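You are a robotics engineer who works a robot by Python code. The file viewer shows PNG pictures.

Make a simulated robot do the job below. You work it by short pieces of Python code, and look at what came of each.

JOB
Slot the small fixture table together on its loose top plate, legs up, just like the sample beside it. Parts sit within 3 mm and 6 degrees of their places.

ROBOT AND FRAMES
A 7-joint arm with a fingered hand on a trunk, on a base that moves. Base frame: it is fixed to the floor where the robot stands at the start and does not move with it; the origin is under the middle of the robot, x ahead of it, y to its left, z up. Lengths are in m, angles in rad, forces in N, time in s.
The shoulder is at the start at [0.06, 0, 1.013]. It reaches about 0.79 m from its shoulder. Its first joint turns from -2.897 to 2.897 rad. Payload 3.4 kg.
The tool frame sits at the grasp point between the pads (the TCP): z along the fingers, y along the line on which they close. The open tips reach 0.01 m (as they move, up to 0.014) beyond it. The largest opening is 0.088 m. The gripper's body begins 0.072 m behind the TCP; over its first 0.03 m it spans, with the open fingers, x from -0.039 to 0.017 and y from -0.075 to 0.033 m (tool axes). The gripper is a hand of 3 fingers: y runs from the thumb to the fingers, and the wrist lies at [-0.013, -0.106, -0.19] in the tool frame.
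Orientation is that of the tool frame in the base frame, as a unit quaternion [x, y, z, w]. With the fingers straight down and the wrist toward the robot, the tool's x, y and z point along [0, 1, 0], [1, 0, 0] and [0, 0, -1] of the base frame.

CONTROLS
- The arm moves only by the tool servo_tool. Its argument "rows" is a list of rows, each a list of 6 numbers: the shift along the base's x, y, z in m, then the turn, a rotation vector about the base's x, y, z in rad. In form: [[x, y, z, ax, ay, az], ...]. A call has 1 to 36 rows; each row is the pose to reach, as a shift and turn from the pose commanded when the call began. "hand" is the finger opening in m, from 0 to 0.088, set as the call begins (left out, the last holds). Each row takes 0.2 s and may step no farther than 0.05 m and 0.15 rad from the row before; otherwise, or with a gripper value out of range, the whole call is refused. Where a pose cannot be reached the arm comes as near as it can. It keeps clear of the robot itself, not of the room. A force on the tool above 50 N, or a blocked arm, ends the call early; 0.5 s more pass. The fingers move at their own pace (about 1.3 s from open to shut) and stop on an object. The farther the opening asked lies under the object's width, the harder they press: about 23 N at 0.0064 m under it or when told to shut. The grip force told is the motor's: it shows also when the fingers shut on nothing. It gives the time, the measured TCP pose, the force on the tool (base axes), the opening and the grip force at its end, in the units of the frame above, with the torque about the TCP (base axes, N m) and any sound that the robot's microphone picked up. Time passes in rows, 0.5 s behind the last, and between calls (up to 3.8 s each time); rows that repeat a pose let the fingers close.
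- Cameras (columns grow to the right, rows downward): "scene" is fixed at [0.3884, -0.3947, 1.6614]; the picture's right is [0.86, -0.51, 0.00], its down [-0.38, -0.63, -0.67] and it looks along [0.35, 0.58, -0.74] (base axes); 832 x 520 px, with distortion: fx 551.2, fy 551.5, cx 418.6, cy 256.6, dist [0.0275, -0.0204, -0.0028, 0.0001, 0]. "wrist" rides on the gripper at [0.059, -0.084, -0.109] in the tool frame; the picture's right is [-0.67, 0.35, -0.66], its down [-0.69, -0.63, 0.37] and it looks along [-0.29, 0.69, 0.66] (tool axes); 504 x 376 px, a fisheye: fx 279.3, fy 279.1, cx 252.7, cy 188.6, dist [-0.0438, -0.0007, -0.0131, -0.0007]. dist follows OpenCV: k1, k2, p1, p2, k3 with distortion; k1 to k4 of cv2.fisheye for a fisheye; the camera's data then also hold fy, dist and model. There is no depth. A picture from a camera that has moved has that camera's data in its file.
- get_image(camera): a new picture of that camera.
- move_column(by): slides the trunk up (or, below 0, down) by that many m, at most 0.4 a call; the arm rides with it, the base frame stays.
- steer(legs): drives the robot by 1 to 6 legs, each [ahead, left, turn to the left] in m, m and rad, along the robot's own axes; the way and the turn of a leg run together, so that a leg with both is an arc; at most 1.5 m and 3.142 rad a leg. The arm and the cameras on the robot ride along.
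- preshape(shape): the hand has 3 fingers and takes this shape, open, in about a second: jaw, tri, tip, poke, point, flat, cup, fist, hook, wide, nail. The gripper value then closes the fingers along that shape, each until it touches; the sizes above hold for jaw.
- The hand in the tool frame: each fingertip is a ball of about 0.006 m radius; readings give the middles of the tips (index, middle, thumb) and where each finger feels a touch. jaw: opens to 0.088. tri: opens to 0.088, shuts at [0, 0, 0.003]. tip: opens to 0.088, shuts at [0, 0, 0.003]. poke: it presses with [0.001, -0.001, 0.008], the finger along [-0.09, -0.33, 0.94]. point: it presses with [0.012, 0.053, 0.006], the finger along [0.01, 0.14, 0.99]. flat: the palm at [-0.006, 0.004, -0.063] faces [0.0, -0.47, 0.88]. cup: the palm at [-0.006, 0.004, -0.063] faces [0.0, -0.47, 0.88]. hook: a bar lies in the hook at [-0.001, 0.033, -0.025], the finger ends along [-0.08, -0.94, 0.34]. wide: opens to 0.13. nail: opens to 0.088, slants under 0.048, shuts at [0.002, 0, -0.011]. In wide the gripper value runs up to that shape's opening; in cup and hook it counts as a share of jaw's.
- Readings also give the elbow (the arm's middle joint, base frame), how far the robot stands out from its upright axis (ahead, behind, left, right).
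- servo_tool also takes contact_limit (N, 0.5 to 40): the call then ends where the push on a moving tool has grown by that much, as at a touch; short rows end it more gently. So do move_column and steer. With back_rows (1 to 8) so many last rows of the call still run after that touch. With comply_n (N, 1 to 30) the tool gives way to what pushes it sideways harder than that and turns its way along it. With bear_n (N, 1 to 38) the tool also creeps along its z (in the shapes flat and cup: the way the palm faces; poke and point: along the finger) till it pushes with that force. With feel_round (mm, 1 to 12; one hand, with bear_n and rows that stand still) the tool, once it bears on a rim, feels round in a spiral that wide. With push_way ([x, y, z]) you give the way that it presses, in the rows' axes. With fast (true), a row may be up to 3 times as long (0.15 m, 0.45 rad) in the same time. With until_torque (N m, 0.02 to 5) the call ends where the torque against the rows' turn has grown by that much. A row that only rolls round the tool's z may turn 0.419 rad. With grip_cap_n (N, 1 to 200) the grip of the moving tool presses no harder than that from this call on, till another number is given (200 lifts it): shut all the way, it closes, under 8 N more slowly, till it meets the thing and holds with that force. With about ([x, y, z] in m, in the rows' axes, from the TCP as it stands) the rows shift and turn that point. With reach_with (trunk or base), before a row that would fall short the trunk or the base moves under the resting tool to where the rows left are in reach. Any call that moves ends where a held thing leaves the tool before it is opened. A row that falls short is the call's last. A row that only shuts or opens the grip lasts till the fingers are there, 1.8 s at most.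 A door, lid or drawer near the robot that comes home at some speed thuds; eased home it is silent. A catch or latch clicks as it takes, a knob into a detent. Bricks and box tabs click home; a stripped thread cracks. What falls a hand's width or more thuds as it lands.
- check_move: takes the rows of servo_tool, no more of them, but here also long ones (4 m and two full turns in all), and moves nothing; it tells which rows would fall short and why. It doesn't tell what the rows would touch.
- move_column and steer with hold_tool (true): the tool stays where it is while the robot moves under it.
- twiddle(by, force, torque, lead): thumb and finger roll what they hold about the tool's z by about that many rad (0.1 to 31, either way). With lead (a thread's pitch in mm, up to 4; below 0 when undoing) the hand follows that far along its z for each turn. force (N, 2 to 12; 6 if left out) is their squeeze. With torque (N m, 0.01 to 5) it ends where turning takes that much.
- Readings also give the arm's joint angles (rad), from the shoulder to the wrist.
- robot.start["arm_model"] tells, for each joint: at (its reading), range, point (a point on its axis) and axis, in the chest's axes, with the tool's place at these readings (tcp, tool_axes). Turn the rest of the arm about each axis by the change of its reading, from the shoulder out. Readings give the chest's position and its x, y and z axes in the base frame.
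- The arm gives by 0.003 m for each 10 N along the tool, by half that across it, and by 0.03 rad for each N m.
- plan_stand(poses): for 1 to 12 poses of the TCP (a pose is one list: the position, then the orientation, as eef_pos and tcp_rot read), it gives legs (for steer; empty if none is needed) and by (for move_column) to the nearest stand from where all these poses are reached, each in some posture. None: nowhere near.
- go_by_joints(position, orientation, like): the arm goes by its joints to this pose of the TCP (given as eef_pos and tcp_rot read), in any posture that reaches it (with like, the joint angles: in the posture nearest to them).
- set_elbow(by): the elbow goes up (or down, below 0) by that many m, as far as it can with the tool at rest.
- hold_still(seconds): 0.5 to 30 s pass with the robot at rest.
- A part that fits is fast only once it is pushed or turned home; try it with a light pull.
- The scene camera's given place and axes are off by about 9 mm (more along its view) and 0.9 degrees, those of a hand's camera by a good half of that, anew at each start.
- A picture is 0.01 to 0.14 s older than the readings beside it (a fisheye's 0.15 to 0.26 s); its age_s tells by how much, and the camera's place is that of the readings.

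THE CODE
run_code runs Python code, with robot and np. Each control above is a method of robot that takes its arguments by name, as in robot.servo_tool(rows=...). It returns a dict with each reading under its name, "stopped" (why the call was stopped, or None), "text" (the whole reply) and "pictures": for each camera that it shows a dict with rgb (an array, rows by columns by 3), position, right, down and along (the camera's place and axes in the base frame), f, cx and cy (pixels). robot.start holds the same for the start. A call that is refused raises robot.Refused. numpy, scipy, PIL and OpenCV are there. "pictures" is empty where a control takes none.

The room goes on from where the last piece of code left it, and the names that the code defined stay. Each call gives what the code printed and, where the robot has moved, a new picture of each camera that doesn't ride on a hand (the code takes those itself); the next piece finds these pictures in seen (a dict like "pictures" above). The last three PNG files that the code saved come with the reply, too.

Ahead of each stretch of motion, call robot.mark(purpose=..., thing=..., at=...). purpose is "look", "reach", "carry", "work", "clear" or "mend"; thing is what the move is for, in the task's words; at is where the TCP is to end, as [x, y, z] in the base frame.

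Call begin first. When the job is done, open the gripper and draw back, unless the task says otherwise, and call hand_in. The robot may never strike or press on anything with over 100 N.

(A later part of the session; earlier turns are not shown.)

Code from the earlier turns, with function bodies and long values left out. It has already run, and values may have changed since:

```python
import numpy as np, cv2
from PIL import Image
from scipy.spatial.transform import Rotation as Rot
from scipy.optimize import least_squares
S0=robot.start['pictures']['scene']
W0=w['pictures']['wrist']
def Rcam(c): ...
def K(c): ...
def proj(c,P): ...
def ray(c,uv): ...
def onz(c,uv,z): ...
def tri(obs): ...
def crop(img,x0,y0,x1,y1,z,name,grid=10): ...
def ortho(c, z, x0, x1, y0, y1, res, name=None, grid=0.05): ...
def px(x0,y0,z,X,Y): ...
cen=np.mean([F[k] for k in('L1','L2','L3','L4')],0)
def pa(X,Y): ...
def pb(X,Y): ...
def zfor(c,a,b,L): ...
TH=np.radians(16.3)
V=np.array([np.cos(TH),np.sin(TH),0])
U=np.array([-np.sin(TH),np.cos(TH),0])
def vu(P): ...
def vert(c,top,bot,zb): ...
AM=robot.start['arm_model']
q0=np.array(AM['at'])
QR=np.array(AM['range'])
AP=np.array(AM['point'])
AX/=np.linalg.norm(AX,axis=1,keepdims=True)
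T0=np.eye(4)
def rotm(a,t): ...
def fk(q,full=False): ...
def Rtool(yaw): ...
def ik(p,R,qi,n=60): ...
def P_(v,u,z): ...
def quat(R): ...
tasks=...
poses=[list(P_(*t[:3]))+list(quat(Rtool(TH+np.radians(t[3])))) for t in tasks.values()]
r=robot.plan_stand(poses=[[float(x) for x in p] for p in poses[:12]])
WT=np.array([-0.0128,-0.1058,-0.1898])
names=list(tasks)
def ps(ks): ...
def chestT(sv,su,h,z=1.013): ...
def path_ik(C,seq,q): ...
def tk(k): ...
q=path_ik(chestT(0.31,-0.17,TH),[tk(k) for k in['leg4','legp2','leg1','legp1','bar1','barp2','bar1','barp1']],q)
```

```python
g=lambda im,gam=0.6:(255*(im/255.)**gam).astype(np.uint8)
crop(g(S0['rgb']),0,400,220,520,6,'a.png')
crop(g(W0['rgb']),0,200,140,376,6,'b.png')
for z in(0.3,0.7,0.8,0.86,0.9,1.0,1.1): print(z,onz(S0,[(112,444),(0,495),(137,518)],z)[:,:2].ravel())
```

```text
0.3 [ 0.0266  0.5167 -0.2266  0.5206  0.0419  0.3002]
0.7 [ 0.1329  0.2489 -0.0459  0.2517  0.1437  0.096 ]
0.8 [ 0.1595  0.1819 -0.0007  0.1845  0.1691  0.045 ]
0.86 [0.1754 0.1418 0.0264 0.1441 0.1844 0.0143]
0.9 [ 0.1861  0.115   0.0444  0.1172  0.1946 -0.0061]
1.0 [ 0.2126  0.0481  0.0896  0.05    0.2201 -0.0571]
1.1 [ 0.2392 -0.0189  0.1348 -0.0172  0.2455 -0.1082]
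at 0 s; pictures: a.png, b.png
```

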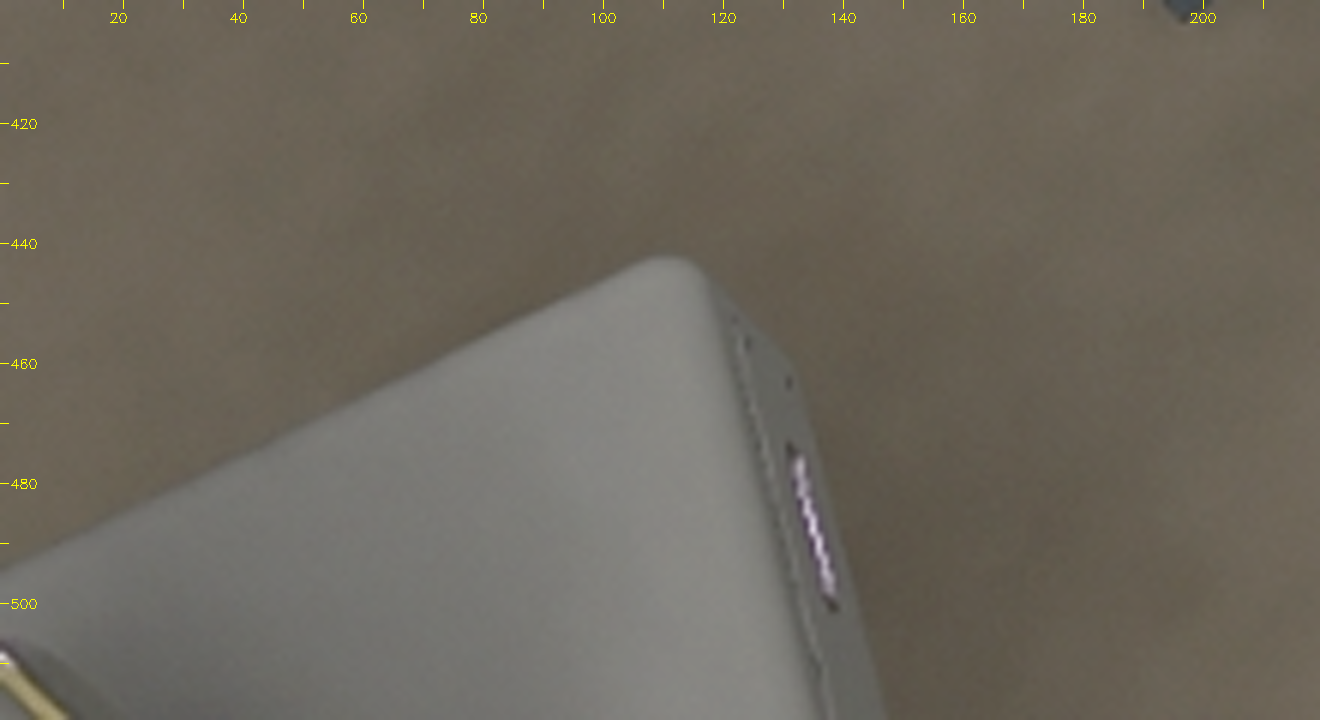

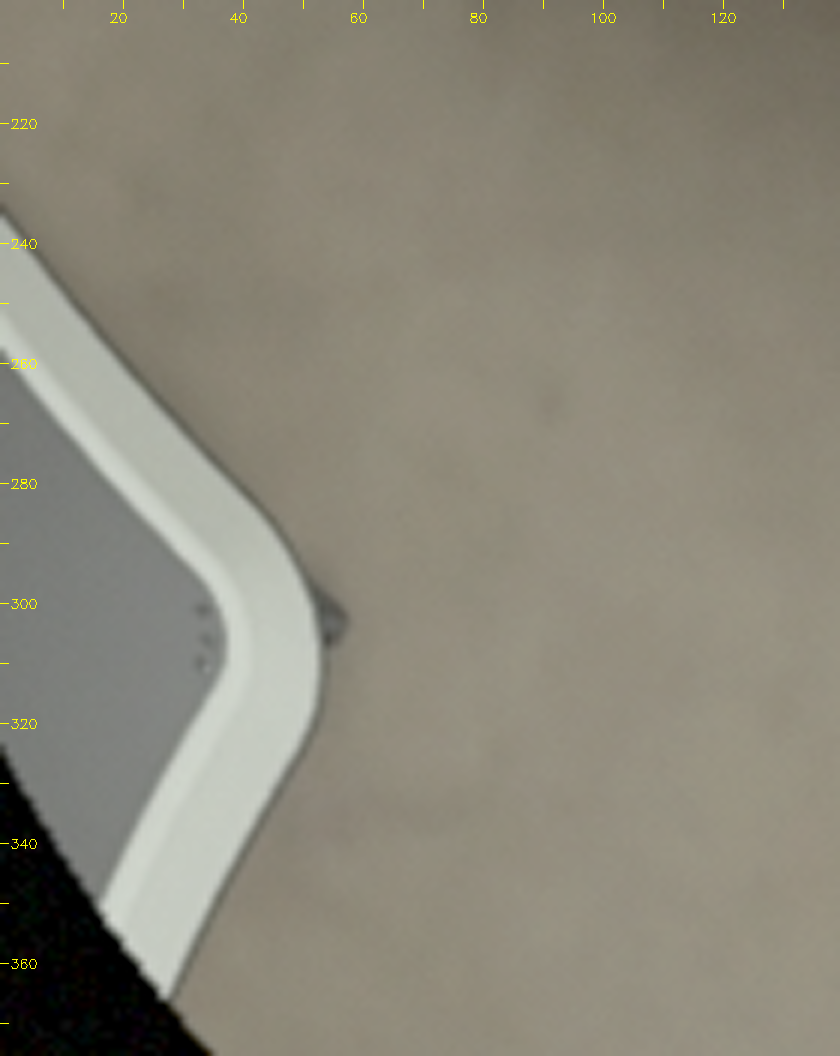

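```python
VIEWS=[]; LOG=[]
def snap(tag,name=None,z=2):
    w=robot.get_image(camera='wrist'); c=dict(w['pictures']['wrist']); c['tag']=tag; c['p']=np.array(LAST['eef_pos']); c['R']=Rot.from_quat(LAST['tcp_rot']).as_matrix(); c['tips']=LAST.get('fingertips'); VIEWS.append(c)
    if name: Image.fromarray(cv2.resize(c['rgb'],None,fx=z,fy=z,interpolation=cv2.INTER_CUBIC)).save(name)
    return c
LAST=robot.start
W0=dict(W0); W0['tag']='start'; W0['p']=np.array(LAST['eef_pos']); W0['R']=Rot.from_quat(LAST['tcp_rot']).as_matrix(); VIEWS.append(W0)
Pt=P_(0.28,0.06,0); al=rotm([0,0,1],-TH/2)@Pt/np.sinc(TH/2/np.pi)
robot.mark(purpose='reach',thing='long rib in the rack',at=[float(x) for x in P_(0.582,-0.19,1.036)])
LAST=robot.steer(legs=[[float(al[0]),float(al[1]),float(TH)]]); print(LAST['text'])
c=snap('stand1','a.png')
```

```text
time: 2.1
eef_pos: [0.6153, -0.0196, 1.0358]
tcp_rot: [0.6, 0.8, 0.0, 0.0]
force: [0.8, 0.1, -0.6]
wrist_torque: [0.0, 0.01, -0.01]
opening: 0.0875
grasp_force: 0.1
shape: jaw
fingertips: [[0.0048, 0.049, 0.0019], [-0.0092, 0.05, 0.0032], [-0.0001, -0.0505, 0.0011]]
joint angles: [1.119, -0.175, 0.026, 2.016, 0.66, 1.072, -1.351]
elbow: [0.3023, 0.1613, 1.2753]
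trunk travel left (down, up): [-0.486, 0.104]
robot x, y, heading: [0.2522, 0.1351, 0.288]
stands out: [0.366, 0.278, 0.281, 0.307]
chest position: [0.2536, 0.1351, 1.0133]
chest axes: [[0.96, 0.28, 0.0012], [-0.28, 0.96, -0.0001], [-0.0012, -0.0002, 1.0]]
at 2 s; pictures: scene, a.png
```

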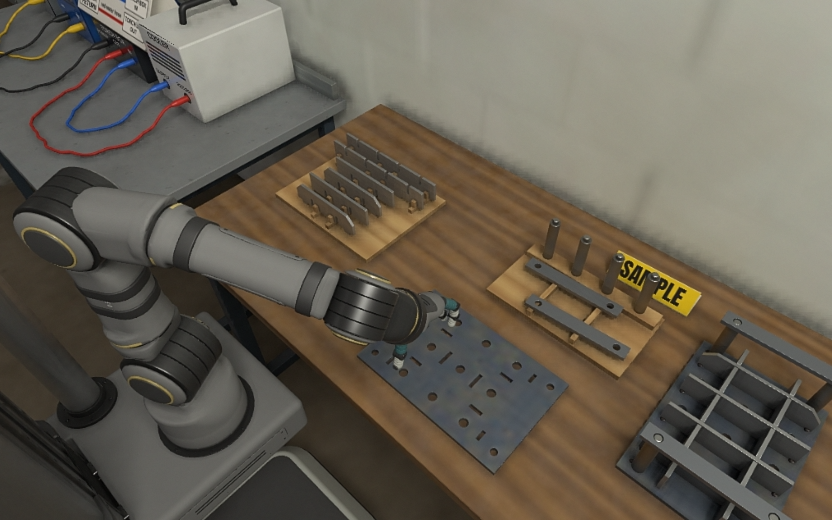

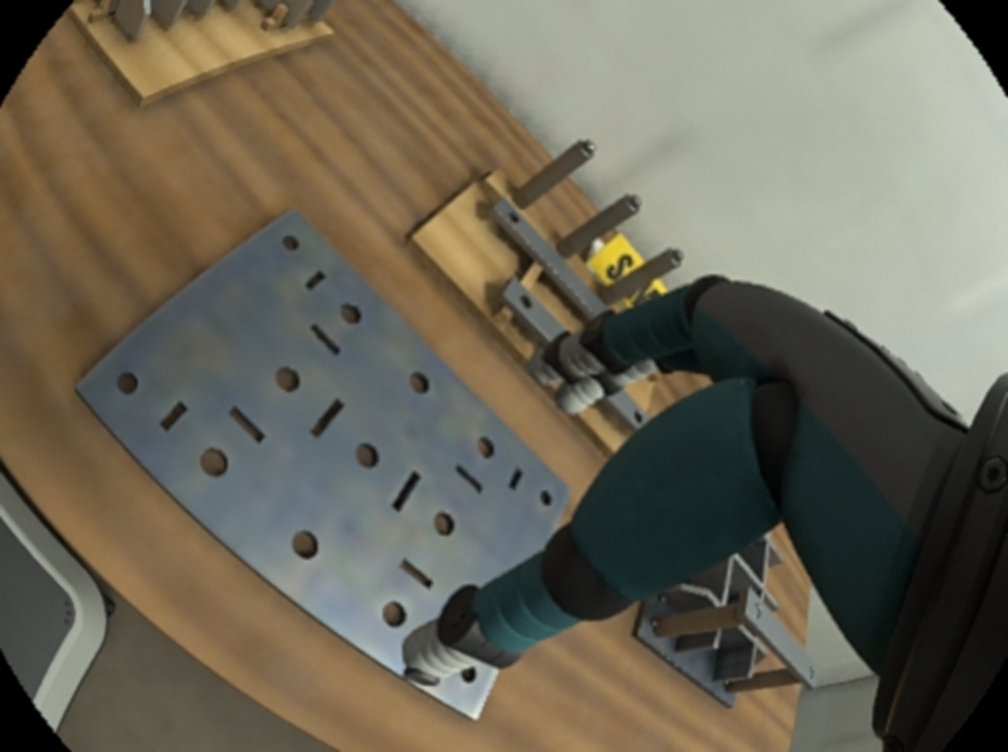

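```python
def orthoF(c,O,ex,ey,a0,a1,b0,b1,res,name=None,grid=0.01,gam=1):
    # picture right = ex (a), picture up = ey (b)
    As=np.arange(a0,a1,res); Bs=np.arange(b1,b0,-res); B,A=np.meshgrid(Bs,As,indexing='ij')
    P=O+A.ravel()[:,None]*ex+B.ravel()[:,None]*ey
    uv=proj(c,P).reshape(len(Bs),len(As),2).astype(np.float32)
    o=cv2.remap(c['rgb'],uv[...,0],uv[...,1],cv2.INTER_CUBIC)
    if gam!=1: o=g(o,gam)
    if grid:
        for i in range(int(np.ceil(a0/grid)),int(a1/grid)+1):
            r=int(round((i*grid-a0)/res)); cv2.line(o,(r,0),(r,8),(255,255,0),1)
            if i%2==0: cv2.putText(o,'%d'%round(i*grid*1000),(r-12,20),0,.4,(255,255,0),1)
        for i in range(int(np.ceil(b0/grid)),int(b1/grid)+1):
            r=int(round((b1-i*grid)/res)); cv2.line(o,(0,r),(8,r),(255,255,0),1)
            if i%2==0: cv2.putText(o,'%d'%round(i*grid*1000),(10,r+4),0,.4,(255,255,0),1)
    if name: Image.fromarray(o).save(name)
    return o
W1=VIEWS[1]
orthoF(W1,cen,-U,V,-.17,.17,-.12,.12,0.00025,'a.png')
for c in VIEWS:
    print(c['R'].T@(c['position']-c['p']), (Rcam(c)@c['R']).ravel())
```

```text
[ 0.059  -0.0843 -0.1096] [-0.6693  0.3489 -0.656  -0.6862 -0.6288  0.3657 -0.2848  0.6949  0.6603]
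[ 0.0592 -0.086  -0.1088] [-0.67    0.3482 -0.6557 -0.6853 -0.6296  0.366  -0.2854  0.6946  0.6604]
at 2 s; pictures: a.png
```

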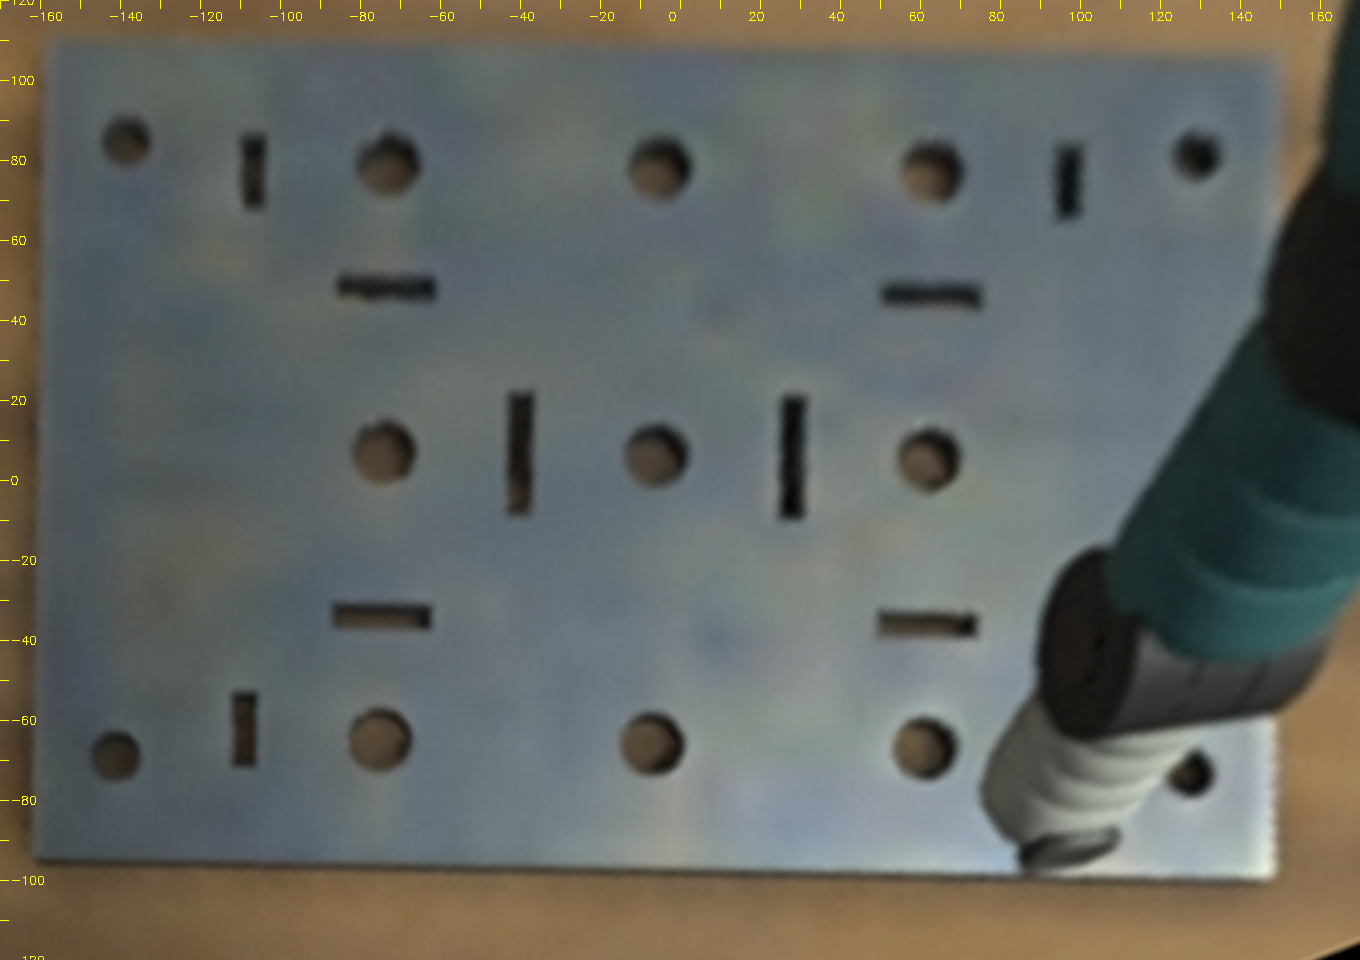

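```python
from scipy.ndimage import map_coordinates, gaussian_filter
# plate model: a along U (left), b along V (far)
PM=dict(La=.1285,Lb=.075,ha=.0654,hb=.0699,sa=.098,sb=.068,ma=.0328,la=.0654,lb=.04)
def pfeat(M):
    f={}
    for sa in(1,-1):
        for sb in(1,-1):
            f['L%d%d'%(sa,sb)]=((sa*M['La'],sb*M['Lb']),('c',.0061))
            f['s%d%d'%(sa,sb)]=((sa*M['sa'],sb*M['sb']),('r',.0031,.0092))
            f['l%d%d'%(sa,sb)]=((sa*M['la'],sb*M['lb']),('r',.0122,.0031))
        f['m%d'%sa]=((sa*M['ma'],0),('r',.0031,.0152))
    for i in(-1,0,1):
        for j in(-1,0,1): f['h%d%d'%(i,j)]=((i*M['ha'],j*M['hb']),('c',.0078))
    return f
def pframe(pp):
    return np.array(pp[:3]),np.array([-np.sin(pp[3]),np.cos(pp[3]),0]),np.array([np.cos(pp[3]),np.sin(pp[3]),0])
def lin(c):
    if 'lin' not in c: c['lin']=c['rgb'].astype(float)
    return c['lin']
def samp(c,uv):
    im=lin(c); sh=uv.shape[:-1]; uv=uv.reshape(-1,2)
    if 'spl' not in c:
        from scipy.ndimage import spline_filter
        c['spl']=[spline_filter(im[...,k],3) for k in range(3)]
    return np.stack([map_coordinates(c['spl'][k],[uv[:,1],uv[:,0]],order=3,prefilter=False,mode='nearest') for k in range(3)],-1).reshape(*sh,3)
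def outline(shape):
    if shape[0]=='c':
        t=np.linspace(0,2*np.pi,32,endpoint=False); n=np.c_[np.cos(t),np.sin(t)]; return n*shape[1],n
    a,b=shape[1:]; P=[];N=[]
    for s in(1,-1):
        for t in np.linspace(-1,1,max(3,int(b/.0012)))*max(b-.0018,.001): P.append((s*a,t));N.append((s,0))
        for t in np.linspace(-1,1,max(3,int(a/.0012)))*max(a-.0018,.001): P.append((t,s*b));N.append((0,s))
    return np.array(P),np.array(N,float)
def findfeat(c,O,ea,eb,ab,shape,rng=.003):
    # returns pixel of centre, score
    res=.0002; H=max(shape[1:])+rng+.003; n=int(H/res); gs=np.arange(-n,n+1)*res
    A,B=np.meshgrid(gs+ab[0],gs+ab[1],indexing='ij'); uv=proj(c,O+A.reshape(-1,1)*ea+B.reshape(-1,1)*eb).reshape(2*n+1,2*n+1,2)
    h,w_=c['rgb'].shape[:2]; u0=uv[n,n]
    if not(6<u0[0]<w_-6 and 6<u0[1]<h-6): return None,0,None
    I=samp(c,uv); I=I@np.array([.15,.4,.45])
    ga,gb=np.gradient(I,res*1000); P,N=outline(shape); m=int(rng/res); d=np.arange(-m,m+1)
    DA,DB=np.meshgrid(d,d,indexing='ij'); Sx=np.zeros(DA.shape)
    for p,nn in zip(P,N):
        co=[DA+n+p[0]/res,DB+n+p[1]/res]; gr=nn[0]*map_coordinates(ga,co,order=1)+nn[1]*map_coordinates(gb,co,order=1)
        Sx+=np.sign(gr)*np.sqrt(np.abs(gr)+1)-np.sign(gr)
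    Sx/=len(P); i,j=np.unravel_index(Sx.argmax(),Sx.shape)
    if i in(0,2*m) or j in(0,2*m): return None,0,None
    f=lambda a,b,c_:0.5*(a-c_)/(a-2*b+c_)
    da=(i-m+f(*Sx[i-1:i+2,j]))*res; db=(j-m+f(*Sx[i,j-1:j+2]))*res
    return proj(c,O+(ab[0]+da)*ea+(ab[1]+db)*eb)[0],Sx[i,j],(da,db)
def pose_from(c,pts,z):
    # quick plate pose in raw camera from hand-picked pixels
    def r(x):
        O,ea,eb=pframe([x[0],x[1],x[2],x[3]]); f=pfeat(PM)
        cc=adj(c,np.r_[0,0,0,x[4:7]])
        return np.r_[np.concatenate([proj(cc,O+f[k][0][0]*ea+f[k][0][1]*eb)[0]-v for k,v in pts.items()]),x[4:7]*30]
    s=least_squares(r,[*cen[:2],z,TH,0,0,0]); return s.x
def adj(c,e):
    d=dict(c); R=Rcam(c); d['position']=c['position']+R.T@e[:3]; R2=Rot.from_rotvec(e[3:6]).as_matrix().T@R
    d['right'],d['down'],d['along']=R2; return d
def detect(c,pp,skip=(),rng=.003,thr=1.2,only=None):
    O,ea,eb=pframe(pp); out={}
    for k,(ab,sh) in pfeat(PM).items():
        if k in skip or (only is not None and k not in only): continue
        uv,sc,d=findfeat(c,O,ea,eb,ab,sh,rng)
        if uv is not None and sc>thr: out[k]=uv
    return out
for c in (S0,W0,W1): samp(c,np.zeros((1,2)))
S0['det']=detect(S0,[*cen,TH]); print(len(S0['det']))
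x=pose_from(W1,{'L1-1':(63.5,191),'L11':(145,121),'L-11':(272.5,248.5),'h-1-1':(197,306.5),'h00':(183,227.5)},.85); print(x)
W1['det']=detect(adj(W1,np.r_[0,0,0,x[4:7]]),x[:4],skip=('s-1-1','L-1-1')); print(len(W1['det']))
pw=lambda X,Y:px(90,0,5,X,Y)
x=pose_from(W0,{'L1-1':pw(113,44),'L-1-1':pw(641,403),'L-11':pw(724,249),'h00':pw(444,139),'h0-1':pw(374,203)},.85); print(x)
W0['det']=detect(adj(W0,np.r_[0,0,0,x[4:7]]),x[:4],thr=.8); print(len(W0['det']))
PK=list(PM)
def BA(views,verbose=True,zplate=None):
    def unpack(x): return x[:4],x[4:10],x[10:16],dict(zip(PK,x[16:16+len(PK)])),x[16+len(PK):].reshape(-1,6)
    def r(x):
        pp,ew,es,M,ev=unpack(x); O,ea,eb=pframe(pp); f=pfeat(M); R=[]
        for i,c in enumerate([S0]+views):
            cc=adj(c,es) if i==0 else adj(c,ew+ev[i-1]); ks=list(c['det'])
            ab=np.array([f[k][0] for k in ks]); R.append(((proj(cc,O+ab[:,:1]*ea+ab[:,1:]*eb)-np.array([c['det'][k] for k in ks]))/.2).ravel())
        R+= [ew[:3]/.003,ew[3:]/.005,es[:3]/.006,es[3:]/.009,ev[:,:3].ravel()/.0004,ev[:,3:].ravel()/.001]
        if zplate: R.append([(pp[2]-zplate)/.0005])
        return np.concatenate(R)
    x0=np.r_[cen,TH,np.zeros(12),[PM[k] for k in PK],np.zeros(6*len(views))]
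    s=least_squares(r,x0,x_scale=.001,loss='soft_l1',f_scale=1.5); pp,ew,es,M,ev=unpack(s.x); sd=np.sqrt(np.diag(np.linalg.inv(s.jac.T@s.jac)))
    if verbose:
        print('plate',pp,'sd',sd[:4]); print('ew',ew,'sd',sd[4:10]); print('es',es); print({k:round(v*1000,2) for k,v in M.items()}); print('ev',ev*1000)
        i=0
        for c in [S0]+views:
            n=2*len(c['det']); print(c.get('tag','scene'),len(c['det']),'rms px %.2f'%(.2*np.sqrt(np.mean(s.fun[i:i+n]**2))),end='; '); i+=n
    return pp,ew,es,M,ev
PP,EW,ES,M_,EV=BA([W0,W1])
```

```text
23
[ 0.698  -0.0032  0.8634  0.2666  0.0113  0.0072  0.0072]
21
[ 0.696  -0.0023  0.8634  0.2671  0.0089  0.0039  0.0066]
20
plate [ 0.6962 -0.0046  0.8615  0.2659] sd [0.0032 0.0029 0.0031 0.003 ]
ew [-0.0001  0.0004  0.0013  0.0051  0.0034  0.0071] sd [0.0026 0.0027 0.0029 0.0024 0.0017 0.0021]
es [-0.0022 -0.0082 -0.0002  0.0058 -0.0001  0.0158]
{'La': np.float64(128.52), 'Lb': np.float64(74.26), 'ha': np.float64(65.29), 'hb': np.float64(69.37), 'sa': np.float64(97.87), 'sb': np.float64(67.38), 'ma': np.float64(32.65), 'la': np.float64(65.3), 'lb': np.float64(39.72)}
ev [[ 0.1825 -0.0519 -0.0683  0.2497  0.1643  0.8709]
 [-0.1846  0.0583  0.0919 -0.0776 -0.0405 -0.5879]]
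scene 23 rms px 0.06; start 20 rms px 0.10; stand1 21 rms px 0.07;
at 2 s; pictures: none, as the robot has not moved
```

```python
PM.update({k:float(v) for k,v in M_.items()})
SC=adj(S0,ES)
TH=PP[3]; V=np.array([np.cos(TH),np.sin(TH),0]); U=np.array([-np.sin(TH),np.cos(TH),0]); Z=np.array([0,0,1.])
print('plate vu',vu(PP[:3]),'robot',vu(np.r_[LAST['robot x, y, heading'][:2],0]))
print('rib top z',zfor(SC,pa(591,180),pa(965,402),0.1957),zfor(SC,pa(518,226),pa(890,452),0.1957))
for n,a,b in[('A',(525,140),(1050,450)),('B',(450,183),(976,503)),('C',(465,283),(797,492)),('D',(412,345),(688,520)),('E',(303,375),(640,598)),('F',(250,445),(520,632))]:
    A=onz(SC,pa(*a),0.915)[0];B=onz(SC,pa(*b),0.915)[0]; print(n,vu((A+B)/2),np.linalg.norm(A-B),np.degrees(np.arctan2(*(A-B)[1::-1])))
W1c=adj(W1,EW+EV[1])
print(tri([(SC,pa(640,897)),(W1c,(70.5,49))]),tri([(SC,pa(1117,545)),(W1c,(166,16.5))]))
crop(W1['rgb'],20,0,200,70,7,'a.png')
crop(S0['rgb'],290,125,445,245,9,'b.png')
```

```text
plate vu [ 0.6705 -0.1874  0.8615] robot [0.2788 0.0641 0.    ]
rib top z 0.9206759500626412 0.9133752214101373
A [0.9474 0.2585 0.915 ] 0.27562020134154525 105.24991158500609
B [0.9091 0.2586 0.915 ] 0.2758623239354192 105.28238264043206
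C [0.8715 0.2577 0.915 ] 0.1745417867485538 105.20698900704814
D [0.8349 0.2595 0.915 ] 0.14368186666447155 105.83698274113895
E [0.7967 0.259  0.915 ] 0.1762196861884385 105.59239083948258
F [0.7587 0.2592 0.915 ] 0.14226663640689996 105.30746146003412
(array([0.6825, 0.3059, 0.8538]), [array([-0., -0.]), array([0., 0.])]) (array([0.9096, 0.3613, 0.861 ]), [array([0., 0.]), array([-0., -0.])])
at 2 s; pictures: a.png, b.png
```

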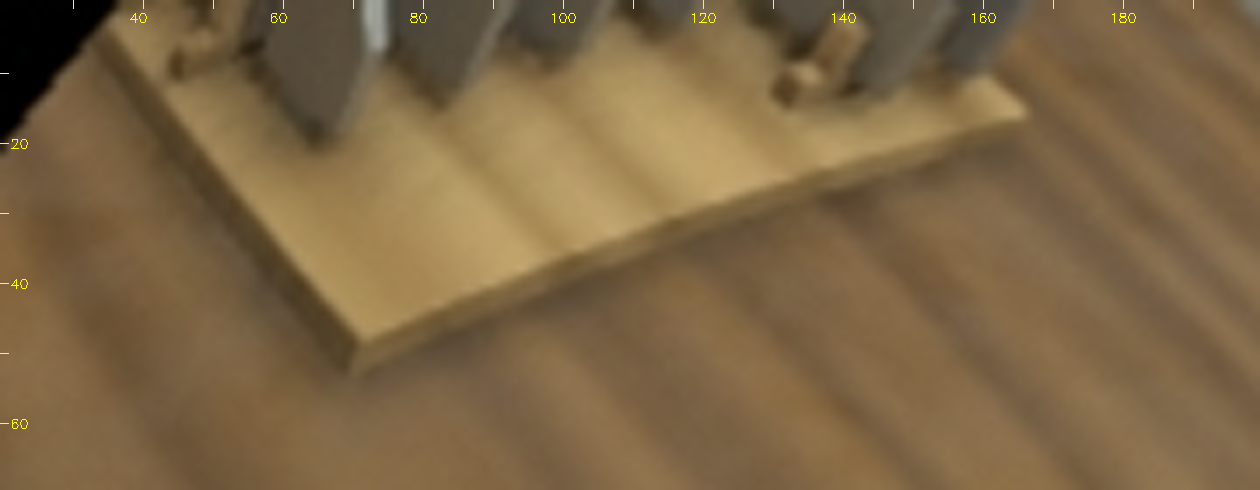

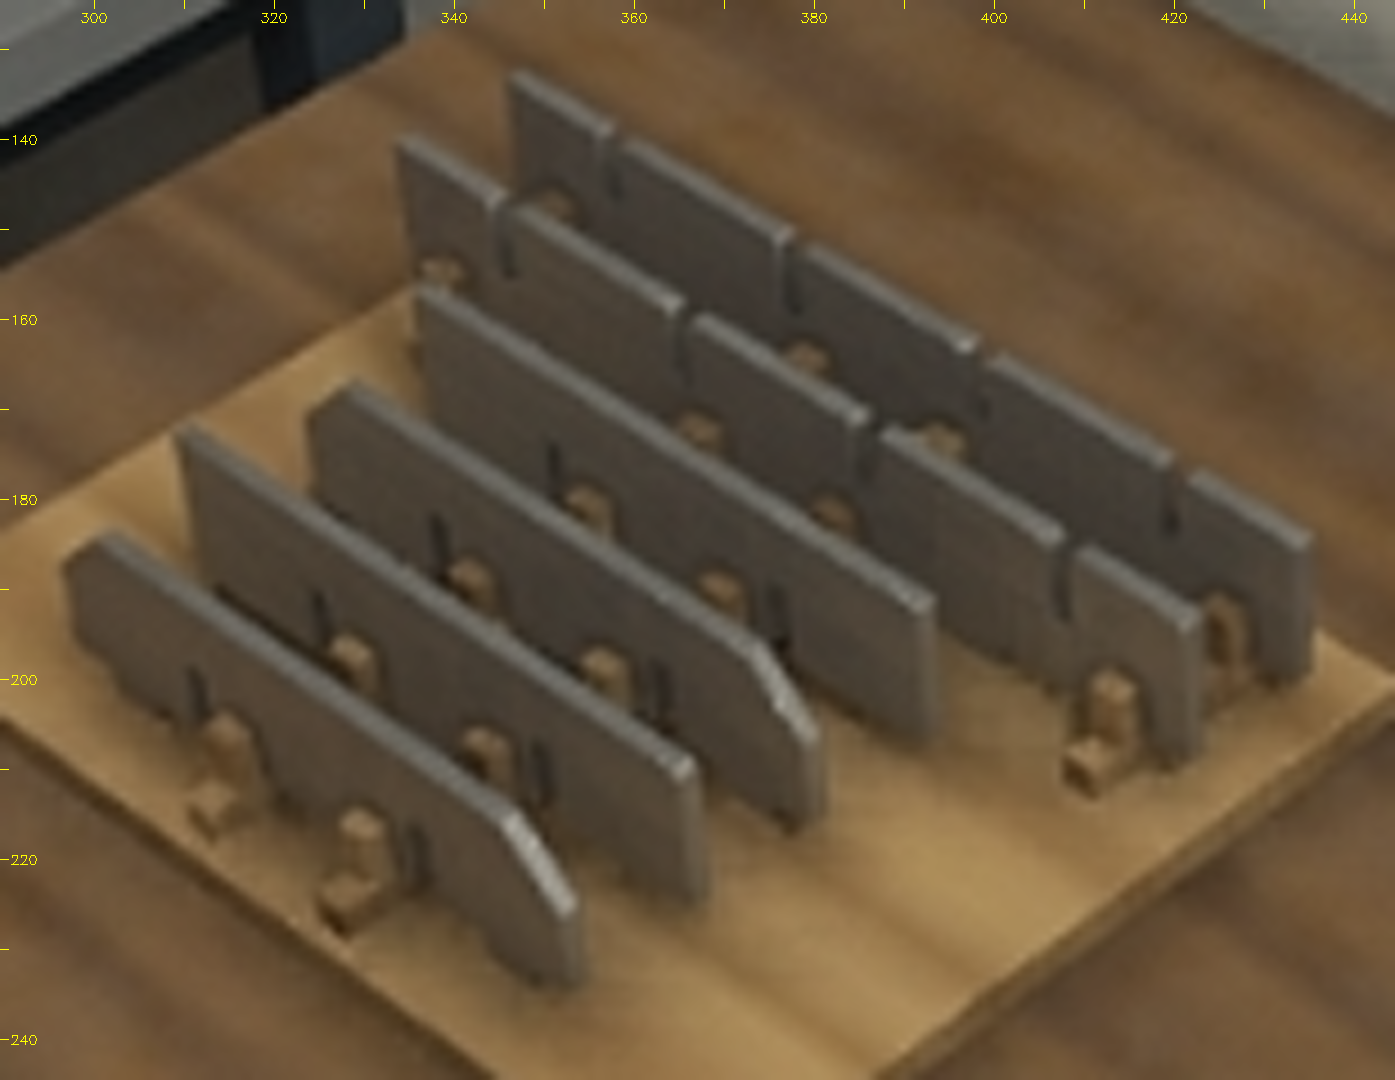

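```python
def cur(): return np.array(LAST['eef_pos']),Rot.from_quat(LAST['tcp_rot']).as_matrix()
CMD=[*cur()]
def mkrows(way,vmax=0.04,wmax=0.11,blend=0.03,minrows=2):
    # way: list of (p,R) from CMD on; corners are rounded, speed eased in and out
    p0,R0=CMD; P=[p0]+[np.array(w[0],float) for w in way]; RV=[np.zeros(3)]+[Rot.from_matrix(w[1]@R0.T).as_rotvec() for w in way]
    X=np.c_[np.array(P),np.array(RV)]; dense=[X[0]]
    for i in range(1,len(X)):
        if i<len(X)-1:
            l1=np.linalg.norm(X[i,:3]-X[i-1,:3]); l2=np.linalg.norm(X[i+1,:3]-X[i,:3]); b1=min(.5,blend/max(l1,1e-6)); b2=min(.5,blend/max(l2,1e-6))
            A=X[i]+(X[i-1]-X[i])*b1; B=X[i]+(X[i+1]-X[i])*b2; S=dense[-1]
            dense+=[S+(A-S)*t for t in np.linspace(0,1,30)[1:]]; dense+=[(1-t)**2*A+2*t*(1-t)*X[i]+t*t*B for t in np.linspace(0,1,30)[1:]]
        else:
            S=dense[-1]; dense+=[S+(X[i]-S)*t for t in np.linspace(0,1,30)[1:]]
    D=np.array(dense); d=np.diff(D,axis=0); c=np.r_[0,np.cumsum(np.maximum(np.linalg.norm(d[:,:3],axis=1)/vmax,np.linalg.norm(d[:,3:],axis=1)/wmax)+1e-9)]
    L=c[-1]
    for n in range(minrows,200):
        wgt=np.minimum(1,np.minimum(np.arange(1,n+1),np.arange(n,0,-1))/3.)
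        if wgt.sum()>=L: break
    s=np.cumsum(wgt)/wgt.sum()*L
    return np.stack([np.interp(s,c,D[:,k]) for k in range(6)],1)
def brief(r):
    p=np.array(r['eef_pos']); R=Rot.from_quat(r['tcp_rot']).as_matrix(); F=np.array(r['force'])
    print('t',r['time'],'stop:',r['stopped'],'| vuz',vu(p),'cmd',vu(CMD[0]),'dR',Rot.from_matrix(R@CMD[1].T).as_rotvec(),'\n  F(vuz)',np.round(vu(F),1),'T',np.round(vu(np.array(r['wrist_torque'])),2),'open',r['opening'],'grip',r['grasp_force'],'tips',r['fingertips'],'\n  q',r['joint angles'],'trunk',r['trunk travel left (down, up)'])
    known=('time','eef_pos','tcp_rot','force','wrist_torque','opening','grasp_force','shape','fingertips','joint angles','elbow','trunk travel','robot x','stands out','chest')
    for l in r['text'].split('\n'):
        if not l.startswith(known): print('  *',l)
def run(rows,**kw):
    global LAST
    rows=np.array(rows,float); r=robot.servo_tool(rows=rows.tolist(),**kw); LAST=r; LOG.append(r)
    if r['stopped'] is None:
        CMD[0]=CMD[0]+rows[-1,:3]; CMD[1]=Rot.from_rotvec(rows[-1,3:]).as_matrix()@CMD[1]
    else: CMD[0]=cur()[0]
    brief(r); return r
def check(rows):
    r=robot.check_move(rows=np.array(rows).tolist()); print('check:',r['text'].replace('\n',' | ')); return r
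def go(way,vmax=0.04,wmax=0.11,blend=.03,**kw): return run(mkrows(way,vmax,wmax,blend),**kw)
def mark(p,t,at): robot.mark(purpose=p,thing=t,at=[round(float(x),4) for x in at])
R0_=Rtool(TH)
tgt=P_(0.909,0.2586,0.965)
rows=mkrows([(P_(0.87,0.21,1.01),R0_),(tgt,R0_)],blend=.06); print(len(rows)); r=check(rows)
```

```text
16
check: would fall short: row 1, 2, 3, 4, 5, 6, 7, 8, 9, 10, 11, 12, 13, 14, 15, 16 (row 1: the arm is stretched; short by 0.964 m and 0.0 rad; no clear posture reaches the last pose from here; with reach_with the robot looks for a place from which the rows are in reach) | fingertips at the last pose, as now bent (base frame): [[1.471, 0.486, 1.999], [1.476, 0.473, 1.998], [1.377, 0.455, 2.0]]
at 2 s; pictures: scene
```

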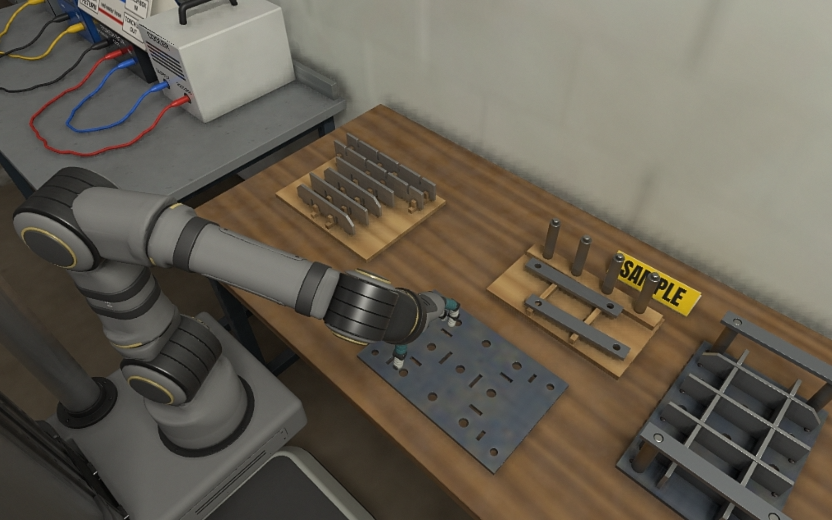

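```python
_mk=mkrows
def mkrows(way,vmax=0.04,wmax=0.11,blend=0.03,minrows=2):
    r=_mk(way,vmax,wmax,blend,minrows); r[:,:3]-=CMD[0]; return r
rows=mkrows([(P_(0.87,0.21,1.01),R0_),(tgt,R0_)],blend=.06); print(rows); r=check(rows)
```

```text
[[ 0.0046  0.0124 -0.0007  0.      0.     -0.0005]
 [ 0.0139  0.0372 -0.0021  0.      0.     -0.0015]
 [ 0.0279  0.0743 -0.0043  0.      0.     -0.003 ]
 [ 0.0418  0.1115 -0.0064  0.      0.     -0.0044]
 [ 0.0557  0.1487 -0.0085  0.      0.     -0.0059]
 [ 0.0696  0.1858 -0.0106  0.      0.     -0.0074]
 [ 0.0836  0.223  -0.0128  0.      0.     -0.0089]
 [ 0.0975  0.2601 -0.0149  0.      0.     -0.0103]
 [ 0.1114  0.2973 -0.017   0.      0.     -0.0118]
 [ 0.1254  0.3345 -0.0191  0.      0.     -0.0133]
 [ 0.1393  0.3716 -0.0213  0.      0.     -0.0148]
 [ 0.1532  0.4088 -0.0237  0.      0.     -0.0162]
 [ 0.1673  0.4452 -0.031   0.      0.     -0.0174]
 [ 0.181   0.4784 -0.0475  0.      0.     -0.0179]
 [ 0.1895  0.4981 -0.063   0.      0.     -0.0179]
 [ 0.1938  0.508  -0.0708  0.      0.     -0.0179]]
check: every row is in reach | fingertips at the last pose, as now bent (base frame): [[0.856, 0.506, 0.963], [0.861, 0.493, 0.962], [0.762, 0.475, 0.964]]
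at 2 s; pictures: scene
```

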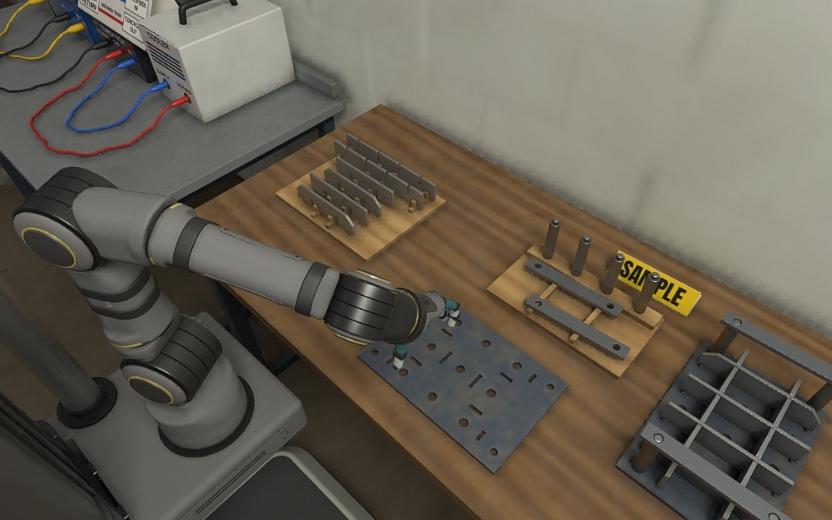

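```python
mark('reach','first long rib',tgt)
run(rows,hand=0.026)
c=snap('hovB','a.png',3)
```

```text
t 6.3 stop: None | vuz [0.9084 0.2595 0.9661] cmd [0.909  0.2586 0.965 ] dR [-0.004  -0.002   0.0007] 
  F(vuz) [0.  0.1 0.4] T [-0.01 -0.02 -0.02] open 0.0267 grip 0.0 tips [[0.0052, 0.0187, 0.0033], [-0.0087, 0.019, 0.0033], [-0.0001, -0.0199, 0.0027]] 
  q [0.061, 0.761, 0.719, 1.161, -0.949, 0.888, 0.824] trunk [-0.486, 0.104]
  * joints allow a turn about the tool's z of: [0.698, -1.222]
at 6 s; pictures: scene, a.png
```

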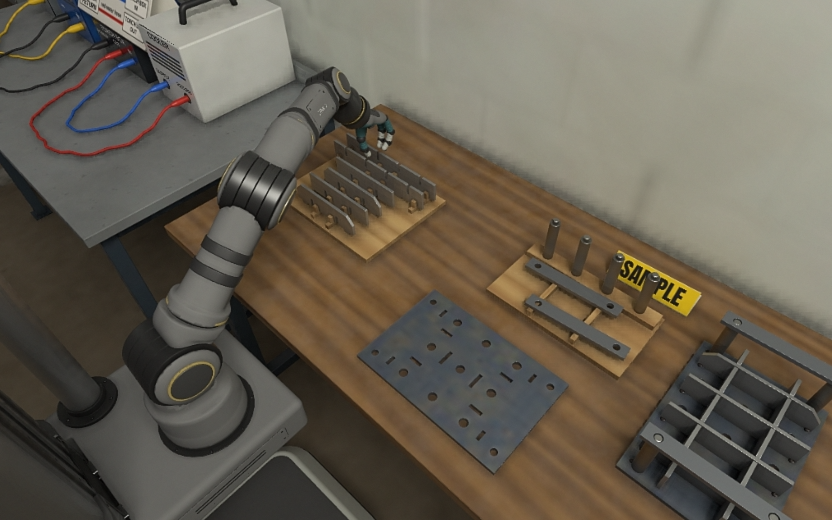

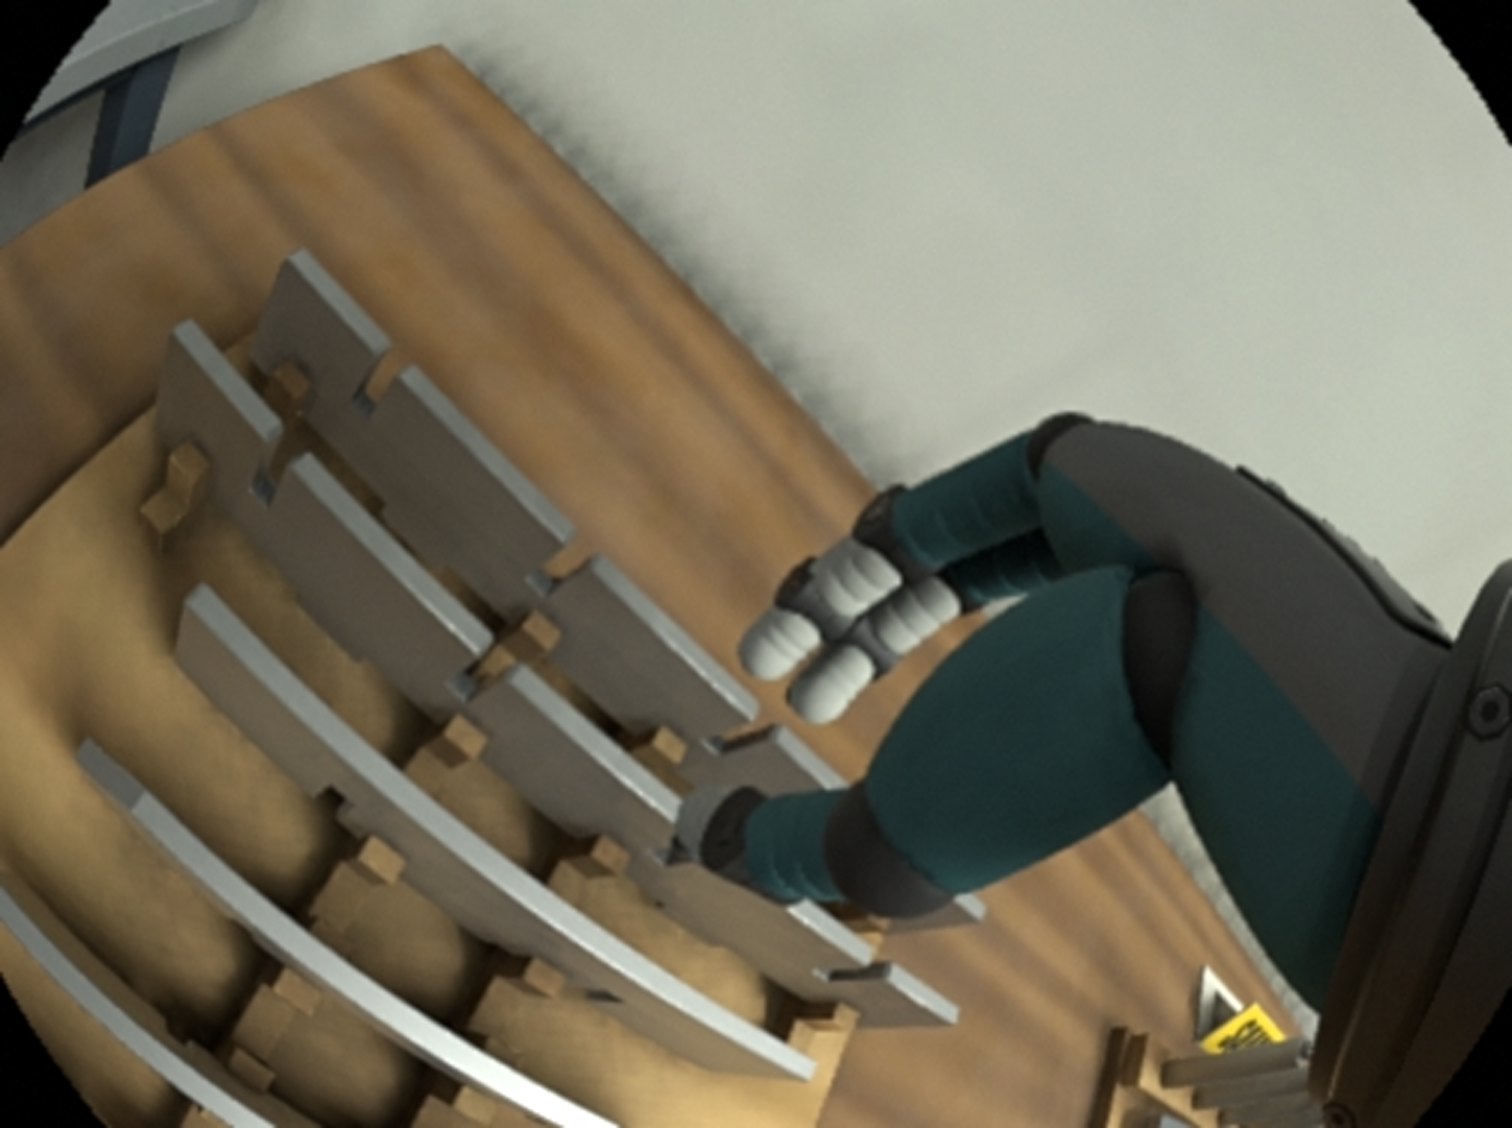

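```python
W2=VIEWS[2]; W2c=adj(W2,EW)
print(W2['R'].T@(W2['position']-W2['p']), (Rcam(W2)@W2['R']).ravel())
o1=orthoF(W2c,P_(0.909,0.2586,0.915),-U,V,-.16,.16,-.13,.06,0.00025,'a.png')
o2=orthoF(W2c,P_(0.906,0.2586,0.915),-U,Z,-.16,.16,-.065,.015,0.00025,gam=.7)
o3=orthoF(W2c,P_(0.868,0.2586,0.915),-U,Z,-.16,.16,-.065,.015,0.00025,gam=.7)
Image.fromarray(np.vstack([o2,o3])).save('b.png')
def over(c,x0,y0,x1,y1,z,name,polys=(),pts=(),gam=1):
    im=cv2.resize(g(c['rgb'],gam)[y0:y1,x0:x1],None,fx=z,fy=z,interpolation=cv2.INTER_CUBIC).copy()
    f=lambda P:((proj(c,P)-[x0,y0]+.5)*z*16-8).astype(np.int32)
    for P in polys: cv2.polylines(im,[f(P)],False,(255,0,0),1,cv2.LINE_AA,4)
    for P in pts:
        for q in f(P): cv2.circle(im,tuple(int(a) for a in q),20,(0,255,0),-1,cv2.LINE_AA,4)
    if name: Image.fromarray(im).save(name)
    return im
def ball(c,P,r):
    d=P-c['position']; d/=np.linalg.norm(d); a=np.cross(d,[0,0,1.]); a/=np.linalg.norm(a); b=np.cross(d,a); t=np.linspace(0,2*np.pi,40)[:,None]; return P+r*(a*np.cos(t)+b*np.sin(t))
tips=[W2['p']+W2['R']@np.array(t) for t in W2['tips']]
over(W2c,210,170,330,300,8,'c.png',[ball(W2c,t,.006) for t in tips])
```

```text
[ 0.0574 -0.0838 -0.1092] [-0.6699  0.3492 -0.6552 -0.6857 -0.6293  0.3658 -0.2845  0.6943  0.661 ]
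at 6 s; pictures: a.png, b.png, c.png
```

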